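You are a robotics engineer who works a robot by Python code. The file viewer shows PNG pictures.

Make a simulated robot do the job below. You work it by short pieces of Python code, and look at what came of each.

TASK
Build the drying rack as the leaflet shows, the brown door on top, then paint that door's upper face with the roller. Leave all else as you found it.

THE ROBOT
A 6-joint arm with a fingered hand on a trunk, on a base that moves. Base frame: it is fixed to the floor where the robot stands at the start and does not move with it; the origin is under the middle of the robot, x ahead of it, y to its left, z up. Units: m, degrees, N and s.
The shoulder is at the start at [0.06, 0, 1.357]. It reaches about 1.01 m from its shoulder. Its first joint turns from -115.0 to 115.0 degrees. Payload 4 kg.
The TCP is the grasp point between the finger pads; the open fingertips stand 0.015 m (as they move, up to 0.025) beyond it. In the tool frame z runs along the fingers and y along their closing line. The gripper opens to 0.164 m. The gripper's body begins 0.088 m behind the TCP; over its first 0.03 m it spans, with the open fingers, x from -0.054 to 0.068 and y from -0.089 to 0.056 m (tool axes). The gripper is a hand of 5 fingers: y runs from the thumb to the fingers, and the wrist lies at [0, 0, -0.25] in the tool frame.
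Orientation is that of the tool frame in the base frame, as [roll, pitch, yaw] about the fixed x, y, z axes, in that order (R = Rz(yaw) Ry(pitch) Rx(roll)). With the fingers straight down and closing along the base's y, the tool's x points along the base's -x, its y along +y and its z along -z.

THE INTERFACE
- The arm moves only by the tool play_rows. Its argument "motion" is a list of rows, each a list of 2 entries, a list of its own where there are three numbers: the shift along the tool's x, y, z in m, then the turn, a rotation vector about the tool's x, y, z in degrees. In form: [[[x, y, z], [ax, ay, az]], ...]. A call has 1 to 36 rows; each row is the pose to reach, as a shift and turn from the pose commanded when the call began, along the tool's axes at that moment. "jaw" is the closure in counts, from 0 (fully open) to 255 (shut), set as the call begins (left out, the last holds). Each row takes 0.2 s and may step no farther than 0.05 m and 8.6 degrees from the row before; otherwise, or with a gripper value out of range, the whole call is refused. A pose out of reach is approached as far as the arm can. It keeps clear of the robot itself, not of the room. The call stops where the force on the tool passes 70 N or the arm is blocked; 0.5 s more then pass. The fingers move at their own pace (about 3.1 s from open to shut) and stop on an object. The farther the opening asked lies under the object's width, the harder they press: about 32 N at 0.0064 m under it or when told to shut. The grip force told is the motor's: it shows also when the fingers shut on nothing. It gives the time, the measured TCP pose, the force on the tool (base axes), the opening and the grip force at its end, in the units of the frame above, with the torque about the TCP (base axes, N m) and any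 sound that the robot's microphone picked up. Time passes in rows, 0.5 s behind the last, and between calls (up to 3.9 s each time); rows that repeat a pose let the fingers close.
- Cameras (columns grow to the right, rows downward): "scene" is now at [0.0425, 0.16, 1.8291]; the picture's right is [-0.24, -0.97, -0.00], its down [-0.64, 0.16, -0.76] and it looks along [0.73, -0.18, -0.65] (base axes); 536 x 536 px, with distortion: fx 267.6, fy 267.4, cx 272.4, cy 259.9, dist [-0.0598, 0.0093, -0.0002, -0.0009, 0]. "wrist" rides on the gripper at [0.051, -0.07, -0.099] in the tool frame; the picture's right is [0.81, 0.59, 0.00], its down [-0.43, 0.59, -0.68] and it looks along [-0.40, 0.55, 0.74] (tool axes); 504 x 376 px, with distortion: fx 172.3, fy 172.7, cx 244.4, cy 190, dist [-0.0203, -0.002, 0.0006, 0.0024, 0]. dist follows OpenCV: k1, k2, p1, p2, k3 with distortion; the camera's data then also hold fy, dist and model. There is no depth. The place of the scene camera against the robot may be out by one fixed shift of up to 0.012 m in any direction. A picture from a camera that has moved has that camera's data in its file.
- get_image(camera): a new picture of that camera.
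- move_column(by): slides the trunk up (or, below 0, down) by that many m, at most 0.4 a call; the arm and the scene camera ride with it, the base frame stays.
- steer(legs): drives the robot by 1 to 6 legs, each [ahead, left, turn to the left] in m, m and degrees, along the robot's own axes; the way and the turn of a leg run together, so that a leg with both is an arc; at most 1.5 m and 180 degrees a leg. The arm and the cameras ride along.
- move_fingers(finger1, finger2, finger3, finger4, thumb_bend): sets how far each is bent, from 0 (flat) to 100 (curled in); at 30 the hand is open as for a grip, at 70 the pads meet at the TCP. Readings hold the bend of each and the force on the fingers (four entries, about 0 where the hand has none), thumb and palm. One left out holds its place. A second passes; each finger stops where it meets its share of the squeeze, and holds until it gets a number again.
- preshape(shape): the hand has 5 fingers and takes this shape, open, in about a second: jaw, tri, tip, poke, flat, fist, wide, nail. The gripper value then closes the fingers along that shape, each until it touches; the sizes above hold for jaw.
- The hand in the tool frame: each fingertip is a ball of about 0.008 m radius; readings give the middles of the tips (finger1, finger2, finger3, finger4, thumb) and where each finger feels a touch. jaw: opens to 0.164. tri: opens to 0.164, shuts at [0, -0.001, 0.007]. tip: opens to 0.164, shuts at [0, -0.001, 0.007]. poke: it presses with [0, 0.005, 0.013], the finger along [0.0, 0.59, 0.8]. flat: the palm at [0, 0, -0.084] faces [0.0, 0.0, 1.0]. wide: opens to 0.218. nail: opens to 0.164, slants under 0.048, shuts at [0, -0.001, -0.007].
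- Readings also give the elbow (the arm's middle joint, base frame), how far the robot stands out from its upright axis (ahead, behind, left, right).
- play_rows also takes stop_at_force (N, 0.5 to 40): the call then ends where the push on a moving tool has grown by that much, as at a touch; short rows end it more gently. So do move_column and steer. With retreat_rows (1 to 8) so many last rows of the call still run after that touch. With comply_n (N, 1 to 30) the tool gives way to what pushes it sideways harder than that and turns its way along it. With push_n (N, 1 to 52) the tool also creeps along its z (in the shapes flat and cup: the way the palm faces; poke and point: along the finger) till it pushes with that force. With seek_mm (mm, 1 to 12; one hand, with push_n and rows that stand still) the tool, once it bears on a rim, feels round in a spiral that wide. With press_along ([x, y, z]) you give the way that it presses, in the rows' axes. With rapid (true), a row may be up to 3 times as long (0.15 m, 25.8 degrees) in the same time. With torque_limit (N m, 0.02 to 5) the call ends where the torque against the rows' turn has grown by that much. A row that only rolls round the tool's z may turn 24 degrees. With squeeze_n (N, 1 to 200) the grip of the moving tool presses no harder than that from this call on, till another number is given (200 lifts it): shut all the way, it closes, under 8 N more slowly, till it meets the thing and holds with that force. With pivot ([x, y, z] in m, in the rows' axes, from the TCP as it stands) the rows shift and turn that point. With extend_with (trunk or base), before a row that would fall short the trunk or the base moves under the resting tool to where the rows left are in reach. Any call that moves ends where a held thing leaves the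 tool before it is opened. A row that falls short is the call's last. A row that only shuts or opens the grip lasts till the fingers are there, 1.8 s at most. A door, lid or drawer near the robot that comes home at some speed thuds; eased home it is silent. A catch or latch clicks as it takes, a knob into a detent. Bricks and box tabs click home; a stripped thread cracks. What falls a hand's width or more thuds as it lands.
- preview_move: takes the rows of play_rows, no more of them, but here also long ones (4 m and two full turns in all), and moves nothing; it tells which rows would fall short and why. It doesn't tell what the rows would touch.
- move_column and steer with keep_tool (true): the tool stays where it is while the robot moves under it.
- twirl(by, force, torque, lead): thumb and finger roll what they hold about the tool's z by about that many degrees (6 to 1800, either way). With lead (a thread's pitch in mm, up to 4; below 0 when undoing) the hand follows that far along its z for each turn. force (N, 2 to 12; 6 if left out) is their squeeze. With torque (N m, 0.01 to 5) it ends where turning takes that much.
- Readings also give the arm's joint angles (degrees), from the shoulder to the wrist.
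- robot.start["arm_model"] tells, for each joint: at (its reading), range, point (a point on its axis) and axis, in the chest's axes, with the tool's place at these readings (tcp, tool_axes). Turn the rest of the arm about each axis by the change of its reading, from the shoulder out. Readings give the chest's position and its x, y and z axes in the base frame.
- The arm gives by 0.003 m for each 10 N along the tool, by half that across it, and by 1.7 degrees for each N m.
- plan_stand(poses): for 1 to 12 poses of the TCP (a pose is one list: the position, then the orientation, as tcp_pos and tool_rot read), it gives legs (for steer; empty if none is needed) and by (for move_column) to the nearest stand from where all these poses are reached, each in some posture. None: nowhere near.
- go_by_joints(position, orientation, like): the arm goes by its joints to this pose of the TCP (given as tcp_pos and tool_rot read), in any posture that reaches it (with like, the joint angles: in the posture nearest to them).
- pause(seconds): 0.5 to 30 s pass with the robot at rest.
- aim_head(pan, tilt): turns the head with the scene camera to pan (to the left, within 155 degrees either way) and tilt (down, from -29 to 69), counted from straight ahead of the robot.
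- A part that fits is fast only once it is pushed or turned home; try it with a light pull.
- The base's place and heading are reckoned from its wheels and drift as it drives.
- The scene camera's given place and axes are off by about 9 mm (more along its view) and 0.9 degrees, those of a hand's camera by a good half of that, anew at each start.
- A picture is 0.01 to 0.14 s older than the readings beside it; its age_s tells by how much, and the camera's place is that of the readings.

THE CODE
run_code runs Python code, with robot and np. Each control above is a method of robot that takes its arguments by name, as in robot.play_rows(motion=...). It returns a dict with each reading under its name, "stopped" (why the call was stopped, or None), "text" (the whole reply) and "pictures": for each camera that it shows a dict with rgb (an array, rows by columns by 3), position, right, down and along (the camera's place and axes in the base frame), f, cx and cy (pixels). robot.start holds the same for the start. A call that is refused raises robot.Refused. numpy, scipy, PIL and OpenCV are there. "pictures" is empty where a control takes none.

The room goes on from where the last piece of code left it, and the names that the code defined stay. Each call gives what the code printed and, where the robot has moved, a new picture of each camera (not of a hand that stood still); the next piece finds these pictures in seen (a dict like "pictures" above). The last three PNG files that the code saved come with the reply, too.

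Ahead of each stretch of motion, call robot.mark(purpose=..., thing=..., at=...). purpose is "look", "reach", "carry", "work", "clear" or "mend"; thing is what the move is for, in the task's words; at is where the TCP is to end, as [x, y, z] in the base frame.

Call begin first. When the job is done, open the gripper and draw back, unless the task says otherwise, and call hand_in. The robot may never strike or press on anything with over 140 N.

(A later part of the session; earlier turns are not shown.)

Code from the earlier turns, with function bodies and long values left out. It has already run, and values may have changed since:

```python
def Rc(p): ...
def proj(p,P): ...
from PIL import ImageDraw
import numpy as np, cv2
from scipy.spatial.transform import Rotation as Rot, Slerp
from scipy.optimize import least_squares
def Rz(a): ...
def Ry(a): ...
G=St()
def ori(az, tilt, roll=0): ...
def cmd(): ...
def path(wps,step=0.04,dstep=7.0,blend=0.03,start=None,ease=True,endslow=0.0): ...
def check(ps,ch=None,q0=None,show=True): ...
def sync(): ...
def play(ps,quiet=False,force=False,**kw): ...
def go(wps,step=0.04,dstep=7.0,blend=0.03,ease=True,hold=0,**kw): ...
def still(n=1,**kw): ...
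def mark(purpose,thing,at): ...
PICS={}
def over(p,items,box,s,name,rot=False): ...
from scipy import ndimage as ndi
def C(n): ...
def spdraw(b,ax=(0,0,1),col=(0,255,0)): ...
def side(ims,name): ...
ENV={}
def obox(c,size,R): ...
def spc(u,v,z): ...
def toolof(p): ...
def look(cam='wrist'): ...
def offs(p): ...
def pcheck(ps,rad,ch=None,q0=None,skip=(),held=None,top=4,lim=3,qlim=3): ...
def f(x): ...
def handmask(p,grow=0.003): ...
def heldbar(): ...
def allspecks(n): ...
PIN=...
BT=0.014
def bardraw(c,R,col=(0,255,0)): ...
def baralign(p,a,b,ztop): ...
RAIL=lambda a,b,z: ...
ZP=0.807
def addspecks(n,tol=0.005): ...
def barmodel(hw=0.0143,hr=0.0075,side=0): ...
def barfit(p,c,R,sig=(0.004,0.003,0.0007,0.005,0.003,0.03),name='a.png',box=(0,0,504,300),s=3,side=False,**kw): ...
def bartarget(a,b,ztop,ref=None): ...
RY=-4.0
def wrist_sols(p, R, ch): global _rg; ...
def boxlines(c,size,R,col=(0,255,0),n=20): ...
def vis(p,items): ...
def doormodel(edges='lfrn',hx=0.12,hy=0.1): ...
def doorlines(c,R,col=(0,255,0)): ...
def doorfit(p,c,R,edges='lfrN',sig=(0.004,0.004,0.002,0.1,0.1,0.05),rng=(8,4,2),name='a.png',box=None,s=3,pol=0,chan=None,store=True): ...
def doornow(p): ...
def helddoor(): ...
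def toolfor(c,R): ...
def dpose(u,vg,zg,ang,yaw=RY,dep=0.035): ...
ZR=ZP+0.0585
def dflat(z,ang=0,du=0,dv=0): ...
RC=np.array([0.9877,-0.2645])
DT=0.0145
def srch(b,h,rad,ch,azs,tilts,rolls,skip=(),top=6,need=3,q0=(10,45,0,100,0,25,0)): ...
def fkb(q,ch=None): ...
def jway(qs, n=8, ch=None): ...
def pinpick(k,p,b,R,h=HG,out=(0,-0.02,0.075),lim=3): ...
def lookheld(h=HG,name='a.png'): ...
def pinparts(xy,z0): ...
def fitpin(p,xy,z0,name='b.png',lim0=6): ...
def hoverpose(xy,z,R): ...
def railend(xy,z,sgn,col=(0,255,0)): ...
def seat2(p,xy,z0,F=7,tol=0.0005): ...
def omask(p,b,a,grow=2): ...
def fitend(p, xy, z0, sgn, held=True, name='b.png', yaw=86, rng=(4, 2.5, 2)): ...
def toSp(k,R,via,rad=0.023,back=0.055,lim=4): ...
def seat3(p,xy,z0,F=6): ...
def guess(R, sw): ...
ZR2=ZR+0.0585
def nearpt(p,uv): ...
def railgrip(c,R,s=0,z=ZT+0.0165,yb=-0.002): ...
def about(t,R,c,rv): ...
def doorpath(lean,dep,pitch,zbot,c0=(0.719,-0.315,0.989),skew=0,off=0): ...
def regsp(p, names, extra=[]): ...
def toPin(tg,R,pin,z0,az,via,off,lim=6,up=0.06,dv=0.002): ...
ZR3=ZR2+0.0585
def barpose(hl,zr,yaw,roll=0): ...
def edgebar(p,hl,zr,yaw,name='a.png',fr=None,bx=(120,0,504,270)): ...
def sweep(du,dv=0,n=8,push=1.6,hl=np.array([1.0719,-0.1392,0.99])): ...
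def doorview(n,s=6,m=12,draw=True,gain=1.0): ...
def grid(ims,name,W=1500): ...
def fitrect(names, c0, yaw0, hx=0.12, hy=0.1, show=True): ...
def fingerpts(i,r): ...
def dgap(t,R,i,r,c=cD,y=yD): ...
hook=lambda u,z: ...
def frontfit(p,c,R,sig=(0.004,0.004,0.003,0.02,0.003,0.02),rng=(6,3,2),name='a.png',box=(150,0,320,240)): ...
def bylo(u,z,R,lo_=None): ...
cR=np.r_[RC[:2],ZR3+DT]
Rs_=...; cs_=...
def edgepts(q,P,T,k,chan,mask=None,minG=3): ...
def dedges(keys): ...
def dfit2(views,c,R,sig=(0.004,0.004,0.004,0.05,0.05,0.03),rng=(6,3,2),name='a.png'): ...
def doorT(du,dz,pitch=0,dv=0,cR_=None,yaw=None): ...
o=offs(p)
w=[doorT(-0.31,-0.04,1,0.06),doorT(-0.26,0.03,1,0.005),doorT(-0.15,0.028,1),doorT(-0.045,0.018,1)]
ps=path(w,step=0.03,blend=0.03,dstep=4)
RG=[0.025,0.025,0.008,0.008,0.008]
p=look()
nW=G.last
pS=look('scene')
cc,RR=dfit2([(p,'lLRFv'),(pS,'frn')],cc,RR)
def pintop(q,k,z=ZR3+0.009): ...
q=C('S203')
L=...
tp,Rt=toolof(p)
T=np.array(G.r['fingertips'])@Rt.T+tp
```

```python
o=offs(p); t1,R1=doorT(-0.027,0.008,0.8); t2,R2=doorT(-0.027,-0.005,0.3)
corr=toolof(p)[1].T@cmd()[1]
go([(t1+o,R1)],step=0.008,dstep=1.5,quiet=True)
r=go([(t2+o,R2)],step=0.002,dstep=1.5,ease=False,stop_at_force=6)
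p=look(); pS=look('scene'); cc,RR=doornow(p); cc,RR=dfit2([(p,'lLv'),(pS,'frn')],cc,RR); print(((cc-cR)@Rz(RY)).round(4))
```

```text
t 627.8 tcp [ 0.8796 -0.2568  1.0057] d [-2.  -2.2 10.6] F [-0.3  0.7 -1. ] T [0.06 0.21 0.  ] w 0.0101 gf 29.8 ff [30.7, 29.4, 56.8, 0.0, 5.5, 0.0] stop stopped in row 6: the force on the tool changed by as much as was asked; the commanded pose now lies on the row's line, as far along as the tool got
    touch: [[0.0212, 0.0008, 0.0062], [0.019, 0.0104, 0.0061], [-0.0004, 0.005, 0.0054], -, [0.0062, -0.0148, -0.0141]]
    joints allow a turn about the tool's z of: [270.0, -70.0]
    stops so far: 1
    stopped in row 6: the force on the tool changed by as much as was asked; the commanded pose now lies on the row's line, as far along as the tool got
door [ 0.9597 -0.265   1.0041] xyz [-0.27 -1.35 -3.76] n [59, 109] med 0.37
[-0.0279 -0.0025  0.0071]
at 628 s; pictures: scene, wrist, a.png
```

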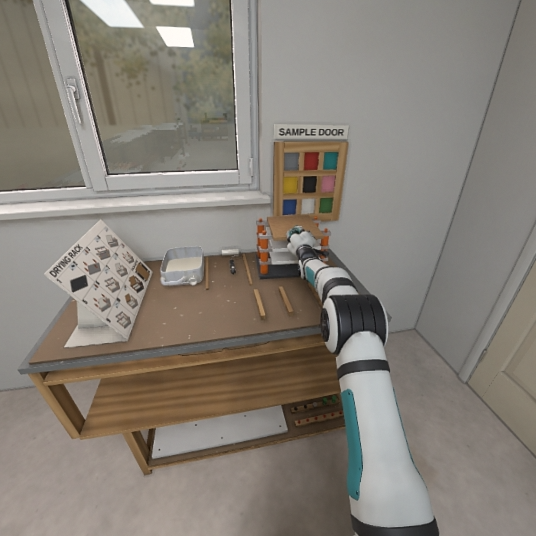

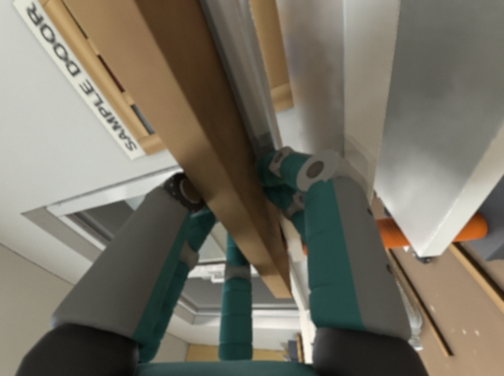

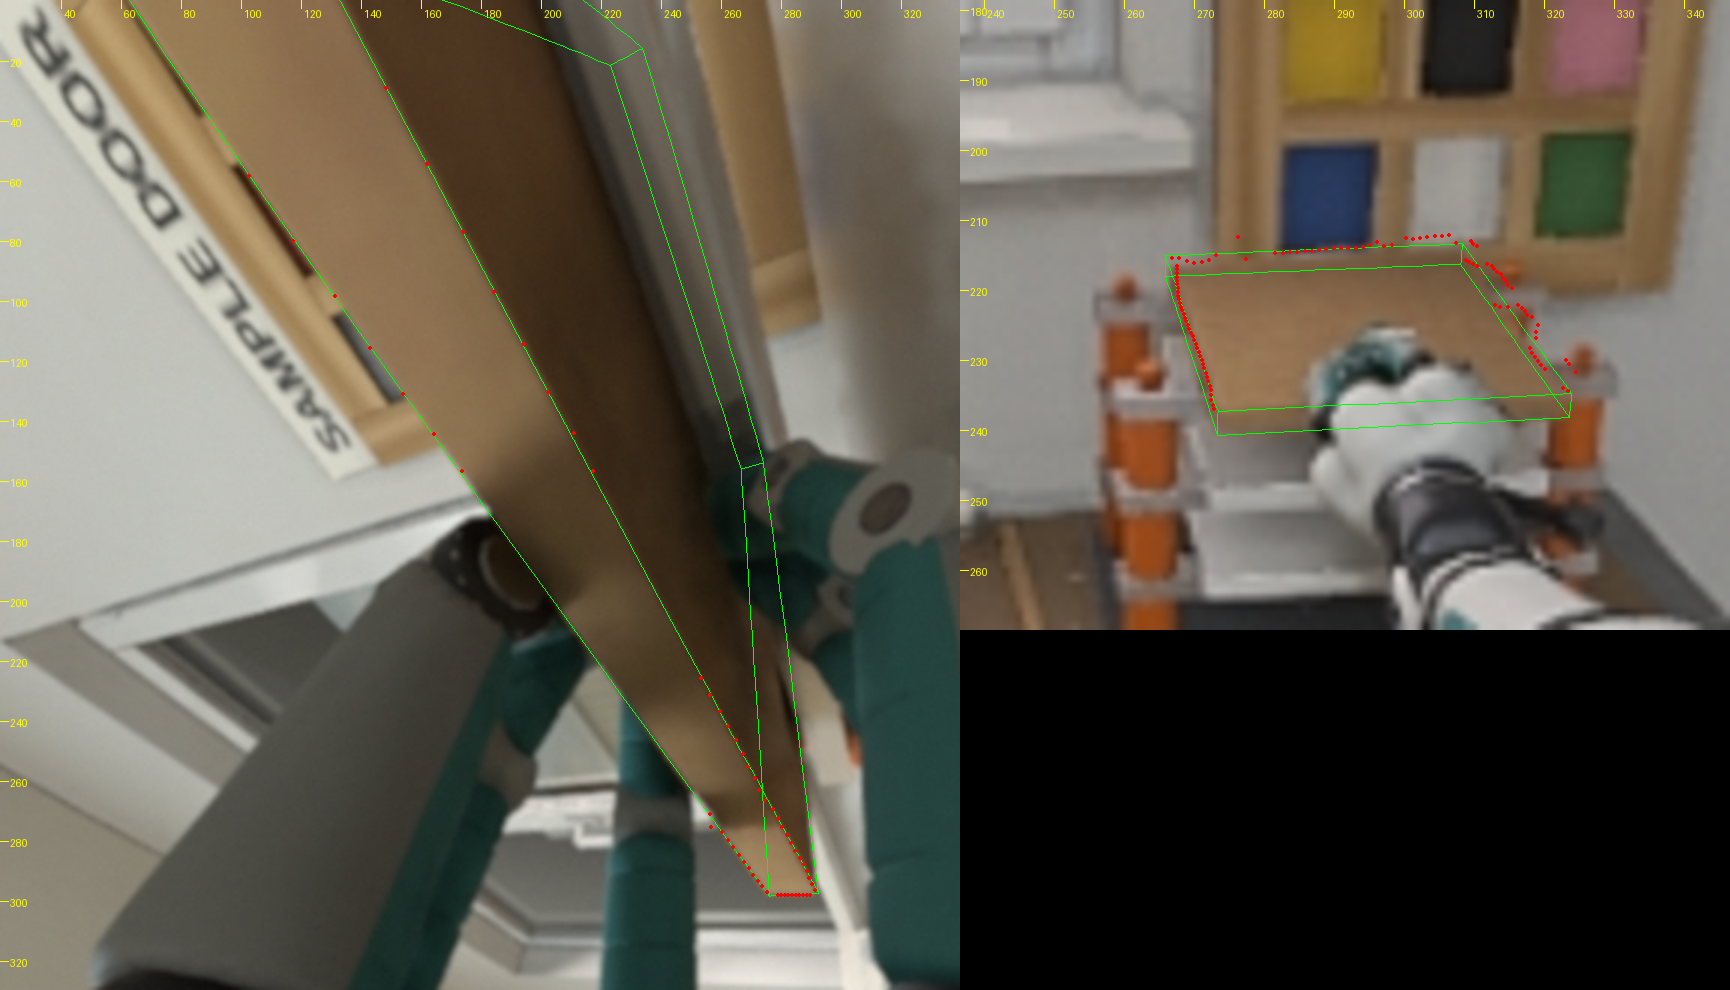

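```python
sync(); t,Rr=cmd(); ax=Rz(RY)[:,0]
mark('clear','brown door',t-ax*0.062)
still(2,jaw=215,squeeze_n=10,quiet=True); still(2,jaw=178); print(G.r['bend'])
RQ=ori(RY,88,108); tq=t-ax*0.062
ps=path([(t-ax*0.058-[0,0,0.001],Rr),(tq+[0,0,0.014],RQ)],step=0.016,blend=0.003); check(ps); play(ps)
p=look(); pS=look('scene'); nS=G.last
cc,RR=dfit2([(p,'lLv'),(pS,'fr')],cR+Rz(RY)@[-0.028,-0.002,0.002],Rz(RY),sig=(0.004,0.004,0.003,0.005,0.003,0.03)); print(((cc-cR)@Rz(RY)).round(4))
tp,Rt=toolof(p); T=np.array(G.r['fingertips'])@Rt.T+tp; print(((T-cR)@Rz(RY)).round(4))
```

```text
t 630.8 tcp [ 0.8787 -0.2554  1.0052] d [-0.8  1.3 -0.5] F [-1.1 -0.3 -0.2] T [-0.03  0.06  0.01] w 0.0499 gf 0.0 ff [0.1, 1.2, 0.1, 0.0, 0.0, 0.0] stop None
    mean force: [-0.68, -0.4, -1.68]
    touch: [-, [0.0187, 0.0259, 0.0118], -, -, -]
    joints allow a turn about the tool's z of: [270.0, -70.0]
    stops so far: 1
[58.0, 57.0, 58.0, 58.0, 58.0]
n 7 maxerr 0.0 qmin [  9.  40.   0.  59. -16. -34. -98.] qmax [ 10.  54.   0.  76.  -8. -24. -93.] end [ 10.  40.   0.  75. -16. -24. -93.] dq 7
t 632.7 tcp [ 0.818  -0.2523  1.0183] d [ 0.2  0.1 -1.4] F [0.4 0.5 0.8] T [-0.02  0.    0.01] w 0.0491 gf 0.1 ff [0.0, 0.1, 0.0, 0.1, 0.0, 0.0] stop None
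    joints allow a turn about the tool's z of: [260.0, -80.0]
    stops so far: 1
door [ 0.9629 -0.2657  1.0036] xyz [ 0.13 -0.85 -3.87] n [50, 72] med 0.29
[-0.0246 -0.003   0.0066]
[[-0.1645 -0.0184 -0.0041]
 [-0.1669  0.0207 -0.0029]
 [-0.1648  0.0328  0.0322]
 [-0.1642  0.0018  0.0552]
 [-0.1635 -0.0296  0.0327]]
at 633 s; pictures: scene, wrist, a.png
```

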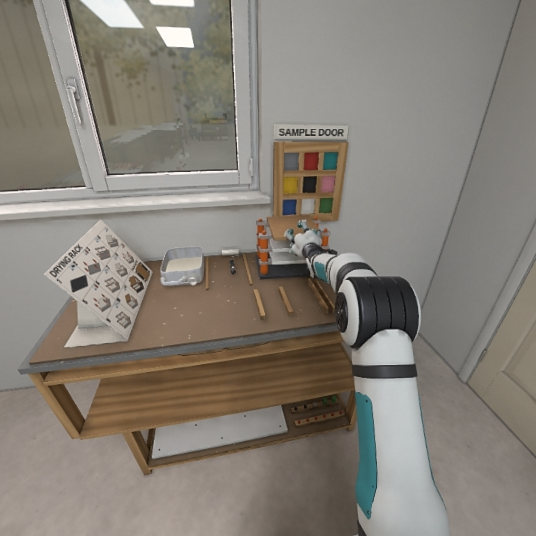

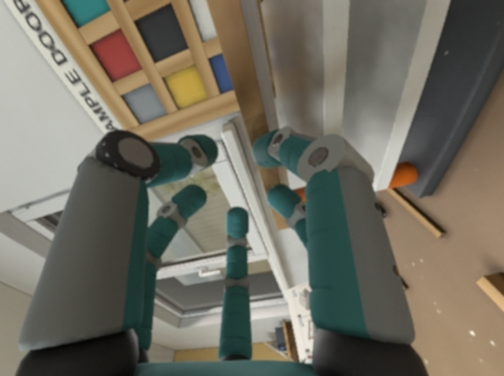

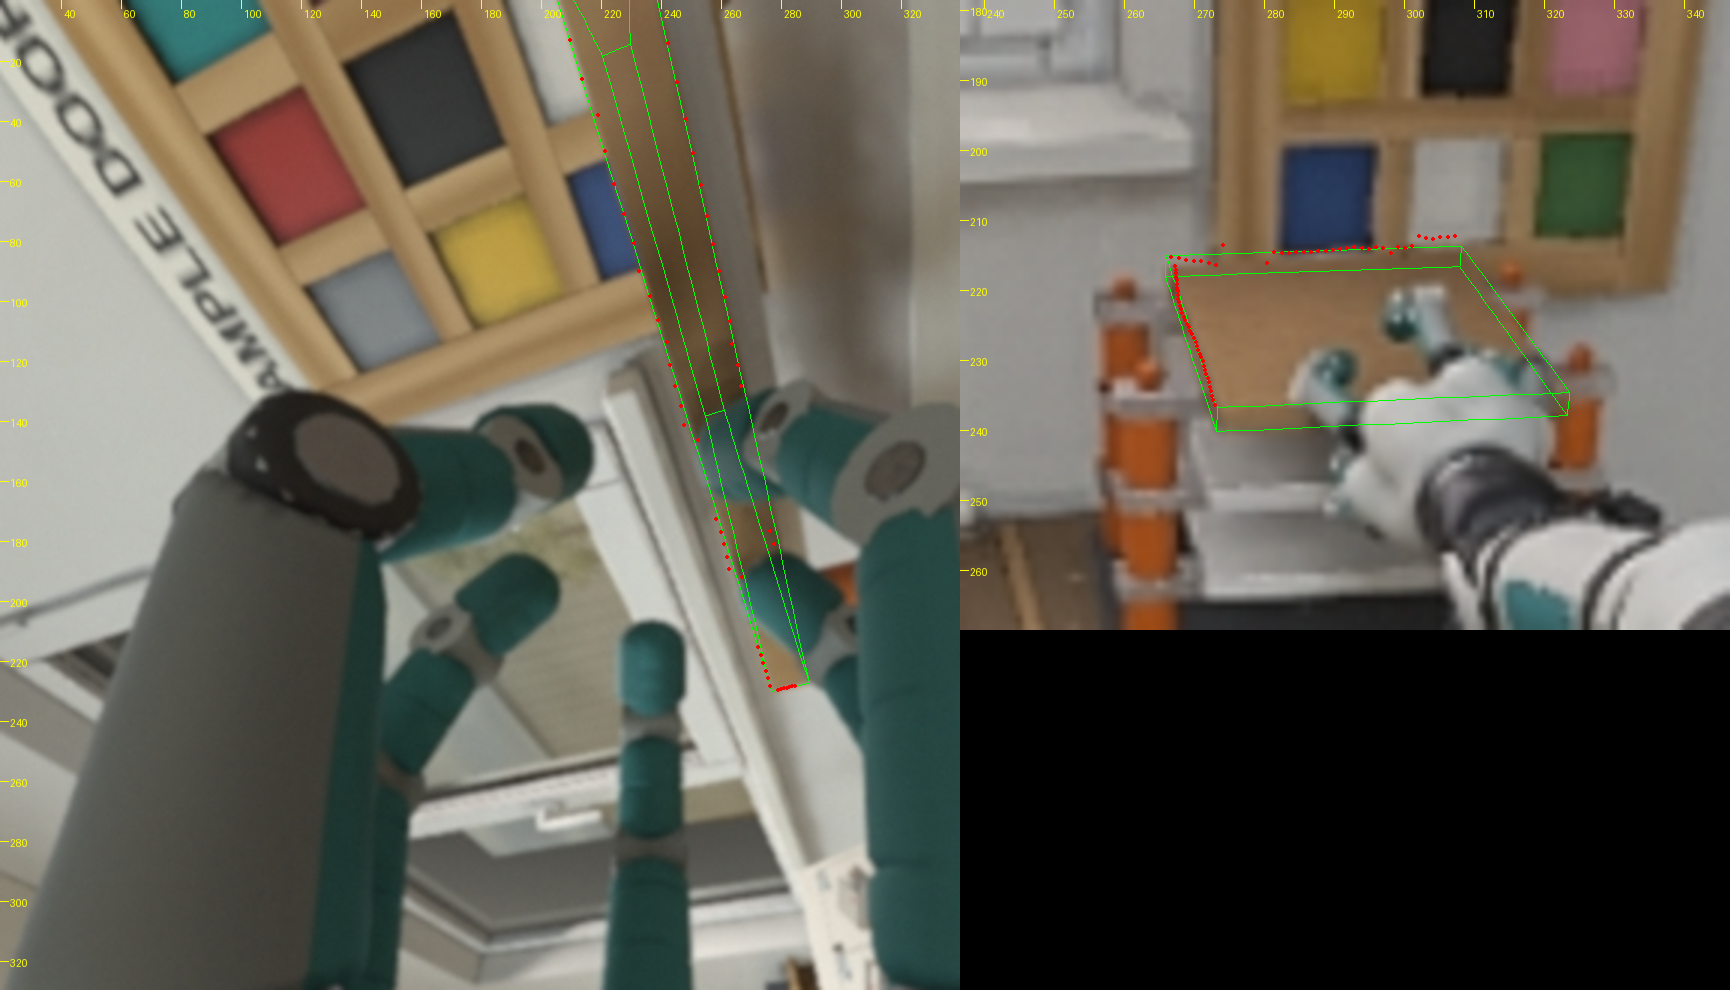

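```python
def rackL(dc=None,dz=0):
    L=[]
    for k in ('railN3','railF3','railN2','railN1'): L+=boxlines(ENV[k][1]+[0,0,dz],[0.3,0.028,BT],Rz(86),(0,255,255))
    for z in (ZR,ZR2): L+=doorlines(np.r_[RC[:2],z+DT+dz],Rz(RY),(255,255,0))
    L+=doorlines((cR if dc is None else dc)+[0,0,dz],Rz(RY)); return L
dc=cR+Rz(RY)@[-0.025,-0.002,0]
a=over(p,vis(p,rackL(dc)),(200,0,470,240),4,None); b=over(pS,vis(pS,rackL(dc)),(250,205,335,280),9,None); side([a,b],'a.png')
a=over(p,[],(200,0,470,240),4,None); b=over(pS,[],(250,205,335,280),9,None); side([a,b],'b.png'); print(p['position'])
```

```text
[ 0.7231 -0.3245  0.9938]
at 633 s; pictures: a.png, b.png
```

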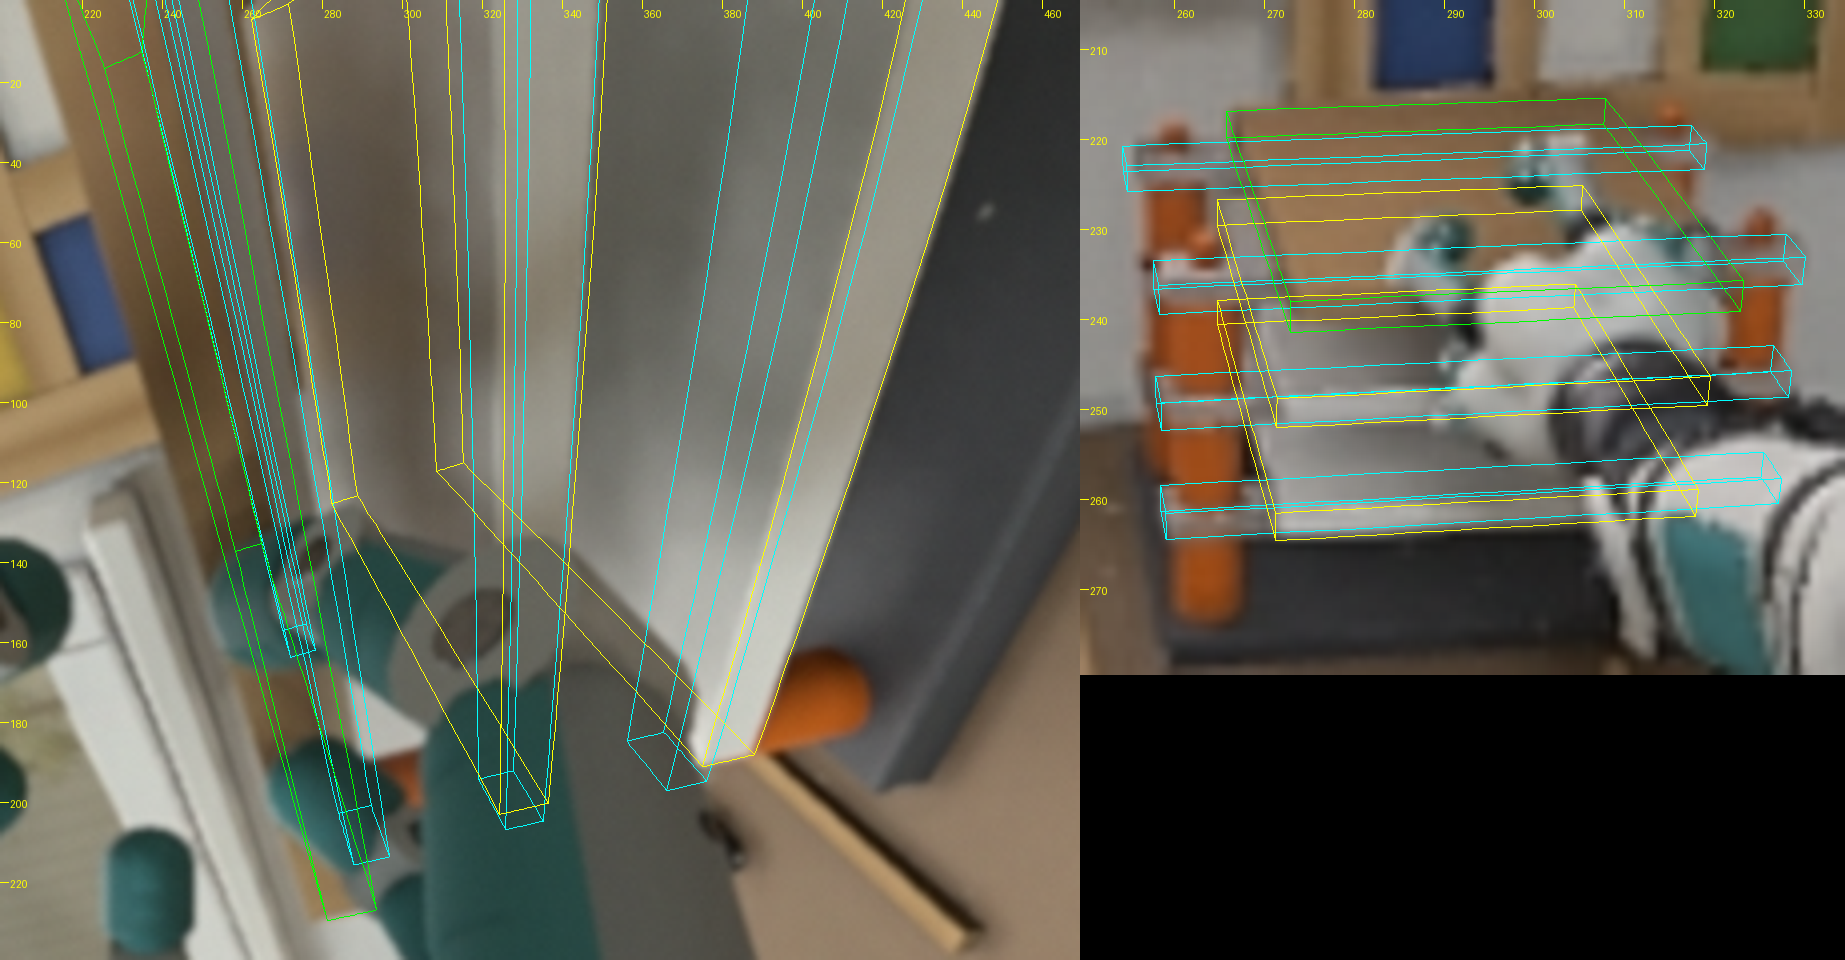

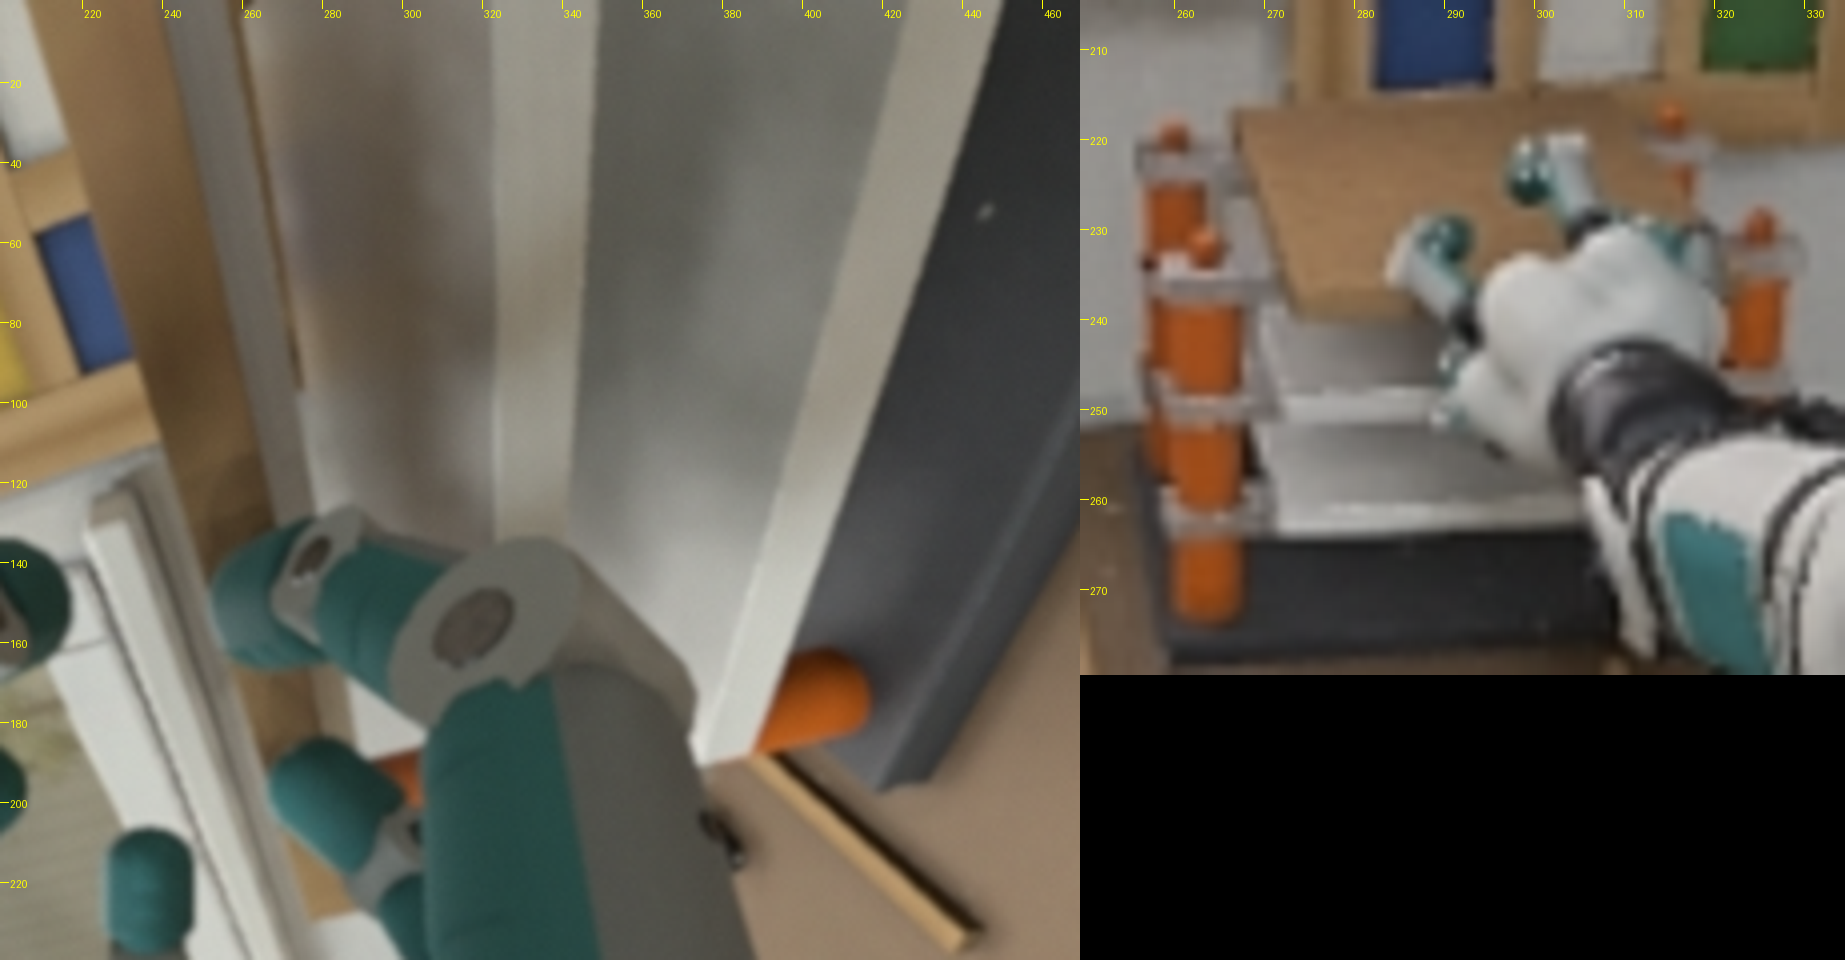

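```python
def zedge(q,up,z0,vs=(-0.07,0.0),k=9):
    V=np.linspace(*vs,25); c0=np.r_[RC[:2],0]; P=c0+np.c_[V*0+up,V,V*0+z0]@Rz(RY).T; T=np.tile(Rz(RY)[:,1],(25,1))
    zs=np.arange(-0.009,0.00901,0.0002); g=cv2.GaussianBlur(q['rgb'].astype(np.float32),(0,0),0.6); prof=[]
    for dz in zs:
        uv=proj(q,P+[0,0,dz]); ok=(uv[:,1]>2)&(uv[:,0]<500); prof.append([ndi.map_coordinates(g[...,c],[uv[ok,1],uv[ok,0]],order=1).mean() for c in range(3)])
    gr=np.linalg.norm(np.gradient(np.array(prof),axis=0),axis=1); pk=[i for i in range(1,len(zs)-1) if gr[i]>gr[i-1] and gr[i]>=gr[i+1] and gr[i]>0.35*gr.max()]
    return [(round(z0+zs[i],4),round(float(gr[i]),1)) for i in pk]
for nm,up,z in (('brown top',-0.145,0.999),('brown bot',-0.145,0.985),('rail bot',-0.089,0.9685),('L2 rear',0.12,0.9385),('L2 top',-0.12,0.9385),('L2 bot',-0.12,0.924),('L1 top',-0.12,0.88),('L1 bot',-0.12,0.8655)):
    print(nm,z,zedge(p,up,z,vs=(-0.065,-0.02)))
p1=C(nW); print(p1['position'])
for nm,up,z in (('rail top',-0.089,0.9825),('rail bot',-0.089,0.9685),('L2 rear',0.12,0.9385),('L2 top',-0.12,0.9385),('L2 bot',-0.12,0.924),('L1 top',-0.12,0.88),('L1 bot',-0.12,0.8655)):
    print(nm,z,zedge(p1,up,z,vs=(-0.055,-0.02)))
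```

```text
brown top 0.999 [(np.float64(1.0014), 7.3)]
brown bot 0.985 [(np.float64(0.9782), 3.8), (np.float64(0.9802), 2.4), (np.float64(0.9868), 4.5)]
rail bot 0.9685 [(np.float64(0.9663), 1.8), (np.float64(0.9705), 4.8), (np.float64(0.9727), 2.2)]
L2 rear 0.9385 [(np.float64(0.9419), 2.7), (np.float64(0.9467), 2.1)]
L2 top 0.9385 [(np.float64(0.9401), 4.5)]
L2 bot 0.924 [(np.float64(0.9252), 8.4)]
L1 top 0.88 [(np.float64(0.8798), 4.1)]
L1 bot 0.8655 [(np.float64(0.8647), 16.3)]
[ 0.7736 -0.3218  0.983 ]
rail top 0.9825 [(np.float64(0.9869), 10.6)]
rail bot 0.9685 [(np.float64(0.9647), 3.3), (np.float64(0.9679), 4.8), (np.float64(0.9731), 3.2)]
L2 rear 0.9385 [(np.float64(0.9353), 1.2), (np.float64(0.9423), 3.4)]
L2 top 0.9385 [(np.float64(0.9399), 9.3)]
L2 bot 0.924 [(np.float64(0.9246), 10.3)]
code266:5: RuntimeWarning: Mean of empty slice.
  uv=proj(q,P+[0,0,dz]); ok=(uv[:,1]>2)&(uv[:,0]<500); prof.append([ndi.map_coordinates(g[...,c],[uv[ok,1],uv[ok,0]],order=1).mean() for c in range(3)])
numpy/_core/_methods.py:144: RuntimeWarning: invalid value encountered in divide
  ret = ret.dtype.type(ret / rcount)
L1 top 0.88 []
L1 bot 0.8655 []
at 633 s; pictures: none, as the robot has not moved
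```

```python
ZD=1.0015; cR=np.r_[RC[:2],ZD]
t,Rr=cmd(); mark('work','brown door',t+ax*0.0378)
ps=path([(t+ax*0.0378+[0,-0.001,0.001],Rr)],step=0.006); check(ps); play(ps)
p=look(); pS=look('scene'); tp,Rt=toolof(p); T=np.array(G.r['fingertips'])@Rt.T+tp; print(((T-cR)@Rz(RY)).round(4))
def rackL(dc=None):
    L=[]
    for z in (0.880,0.9405): L+=doorlines(np.r_[RC[:2],z],Rz(RY),(255,255,0))
    return L+doorlines(cR if dc is None else dc,Rz(RY))
a=over(p,vis(p,rackL()),(170,0,470,260),3,None); b=over(pS,vis(pS,rackL()),(250,205,335,280),9,None); side([a,b],'a.png')
```

```text
n 9 maxerr 0.0 qmin [ 10.  40.   0.  64. -19. -24. -93.] qmax [ 10.  47.   0.  75. -16. -19. -90.] end [ 10.  47.   0.  64. -19. -19. -90.] dq 2
t 634.7 tcp [ 0.8544 -0.256   1.0195] d [-1.1  0.1 -1.2] F [-1.7  0.4  0.4] T [ 0.    0.04 -0.02] w 0.0491 gf 0.0 ff [1.1, 0.8, 0.0, 0.1, 0.0, 0.0] stop None
    touch: [[0.028, -0.0133, 0.0154], [0.0145, 0.0288, 0.0157], -, -, -]
    joints allow a turn about the tool's z of: [260.0, -80.0]
    stops so far: 1
[[-0.1288 -0.0193 -0.0073]
 [-0.1276  0.0203 -0.0078]
 [-0.1281  0.0311  0.0286]
 [-0.1275  0.0001  0.0516]
 [-0.1269 -0.0313  0.0291]]
at 635 s; pictures: scene, wrist, a.png
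```

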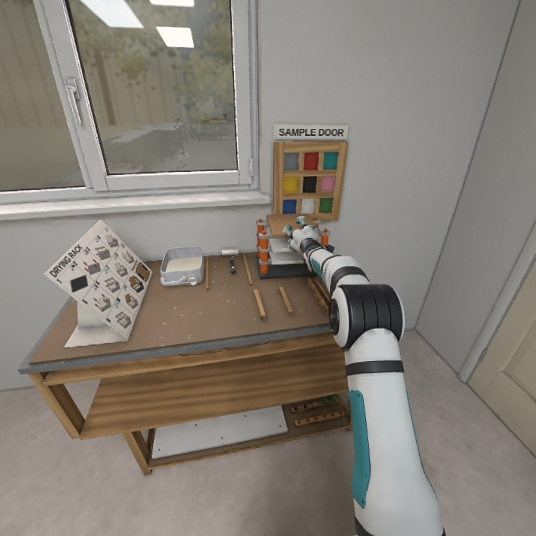

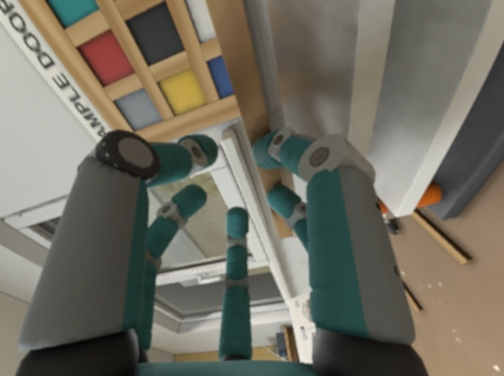

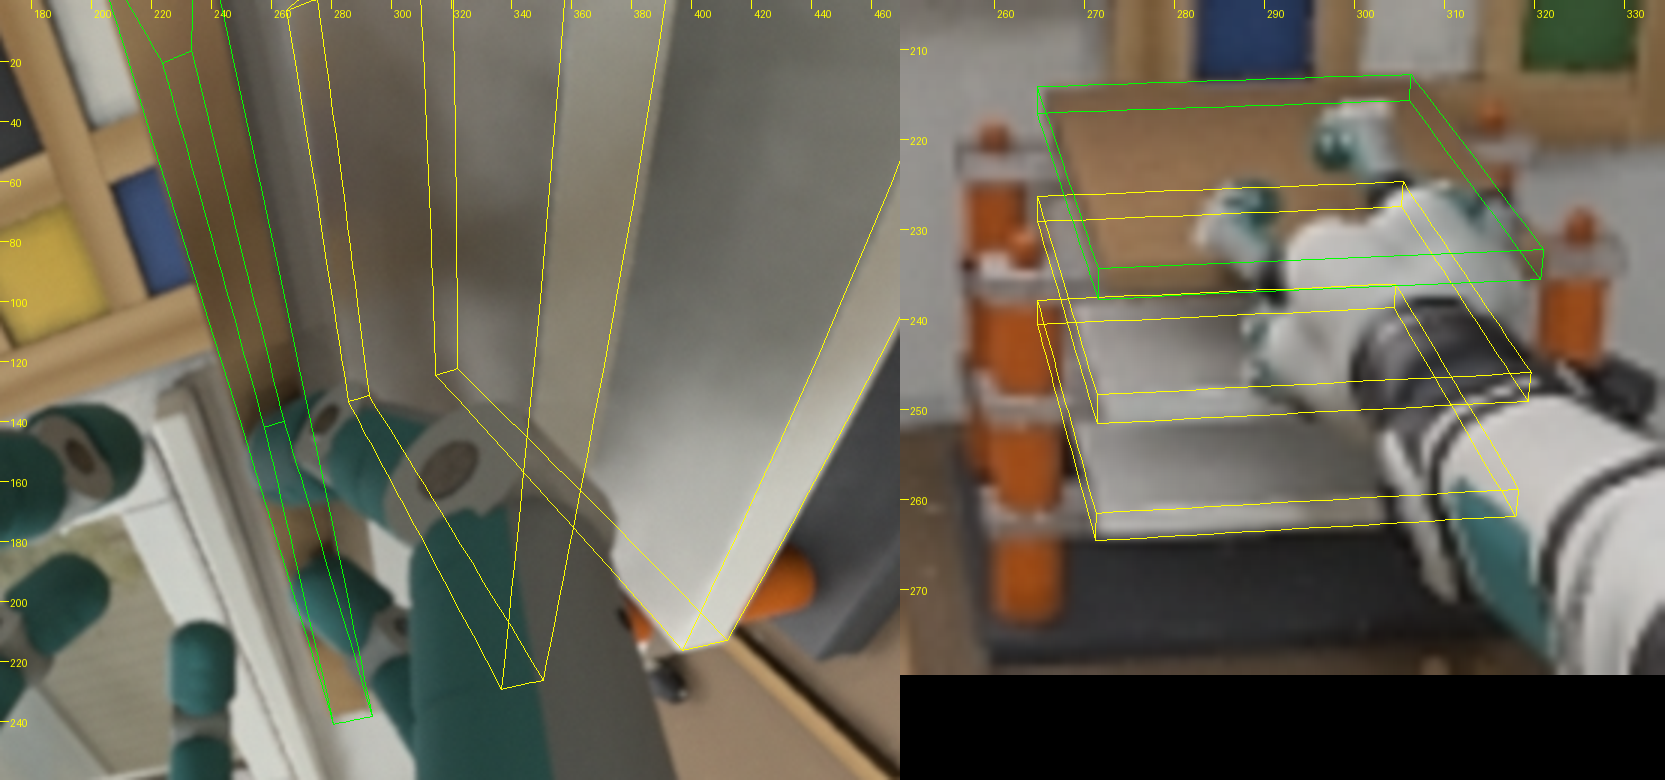

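```python
ENV['brown']=obox(cR-[0,0.002,0.0075],[0.24,0.2,0.015],Rz(RY))
for k in ('railN3','railF3'): ENV[k]=obox(np.r_[ENV[k][1][:2],0.9795],[0.3,0.028,BT],Rz(86))
for k in ('NL','NR','FL','FR'): ENV[k+'3']=spc(*PIN[k],0.928)
def findviews(P,maxd=0.45,cam='wrist'):
    res=[]
    for n in PICS:
        q=C(n)
        if q['cam']!=cam: continue
        z=(P-q['position'])@Rc(q)
        if (z[:,2]<0.5*np.hypot(z[:,0],z[:,1])).any(): continue
        uv=proj(q,P); h,w=q['rgb'].shape[:2]; k=(uv[:,0]>3)&(uv[:,0]<w-3)&(uv[:,1]>3)&(uv[:,1]<h-3)
        d=np.linalg.norm(P.mean(0)-q['position'])
        if k.mean()<0.7 or d>maxd: continue
        if cam=='wrist':
            m=handmask(q); k[k]=m[uv[k,1].astype(int),uv[k,0].astype(int)]==0
        if k.mean()>=0.7: res.append((round(float(d),2),n,round(k.mean(),2),q['position'].round(2).tolist()))
    return sorted(res)
PR=np.array([[u,0,0.80] for u in np.linspace(0.95,1.14,8)]+[[1.14,0.04,0.805],[1.14,-0.05,0.805]])
vr=findviews(PR); print(vr)
def roi(n,P,s,m=15,L=[],gain=1.0):
    q=dict(C(n)); q['rgb']=np.clip(q['rgb'].astype(np.float32)*gain,0,255).astype(np.uint8); uv=proj(q,P); h,w=q['rgb'].shape[:2]
    bx=(int(max(0,uv[:,0].min()-m)),int(max(0,uv[:,1].min()-m)),int(min(w,uv[:,0].max()+m)),int(min(h,uv[:,1].max()+m)))
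    im=over(q,vis(q,L) if L else [],bx,s,None); ImageDraw.Draw(im).text((im.width-50,im.height-14),n,fill=(255,0,255)); return im
grid([roi(v[1],PR,4,gain=1.3) for v in vr[:6]],'a.png',1900)
PT=np.array([[u,v,z] for u in (0.93,1.14) for v in (0.13,0.29) for z in (0.80,0.86)]); vt=findviews(PT,0.65); print(vt)
grid([roi(v[1],PT,4,gain=1.0) for v in vt[:6]],'b.png',1900)
```

```text
[(0.21, 'W48', np.float64(0.8), [0.95, -0.01, 0.98]), (0.26, 'W52', np.float64(0.8), [0.82, -0.0, 0.89]), (0.28, 'W104', np.float64(0.9), [0.97, -0.17, 1.0]), (0.28, 'W55', np.float64(0.8), [0.8, -0.0, 0.89]), (0.28, 'W56', np.float64(0.9), [0.8, -0.0, 0.89]), (0.29, 'W50', np.float64(0.9), [0.79, -0.0, 0.91]), (0.31, 'W103', np.float64(0.9), [0.97, -0.19, 1.03]), (0.34, 'W166', np.float64(0.8), [0.85, -0.06, 1.06]), (0.35, 'W45', np.float64(1.0), [0.89, -0.19, 1.05]), (0.37, 'W165', np.float64(0.7), [0.84, -0.08, 1.09]), (0.38, 'W29', np.float64(0.9), [0.86, 0.22, 1.04]), (0.39, 'W33', np.float64(0.9), [0.85, 0.16, 1.07])]
[(0.31, 'W33', np.float64(0.88), [0.85, 0.16, 1.07]), (0.32, 'W55', np.float64(0.75), [0.8, -0.0, 0.89]), (0.32, 'W56', np.float64(0.75), [0.8, -0.0, 0.89]), (0.33, 'W50', np.float64(0.75), [0.79, -0.0, 0.91]), (0.45, 'W1', np.float64(0.88), [0.67, 0.12, 1.08]), (0.62, 'W62', np.float64(0.75), [0.67, -0.12, 1.21]), (0.65, 'W167', np.float64(1.0), [0.9, 0.69, 1.24])]
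at 635 s; pictures: a.png, b.png
```

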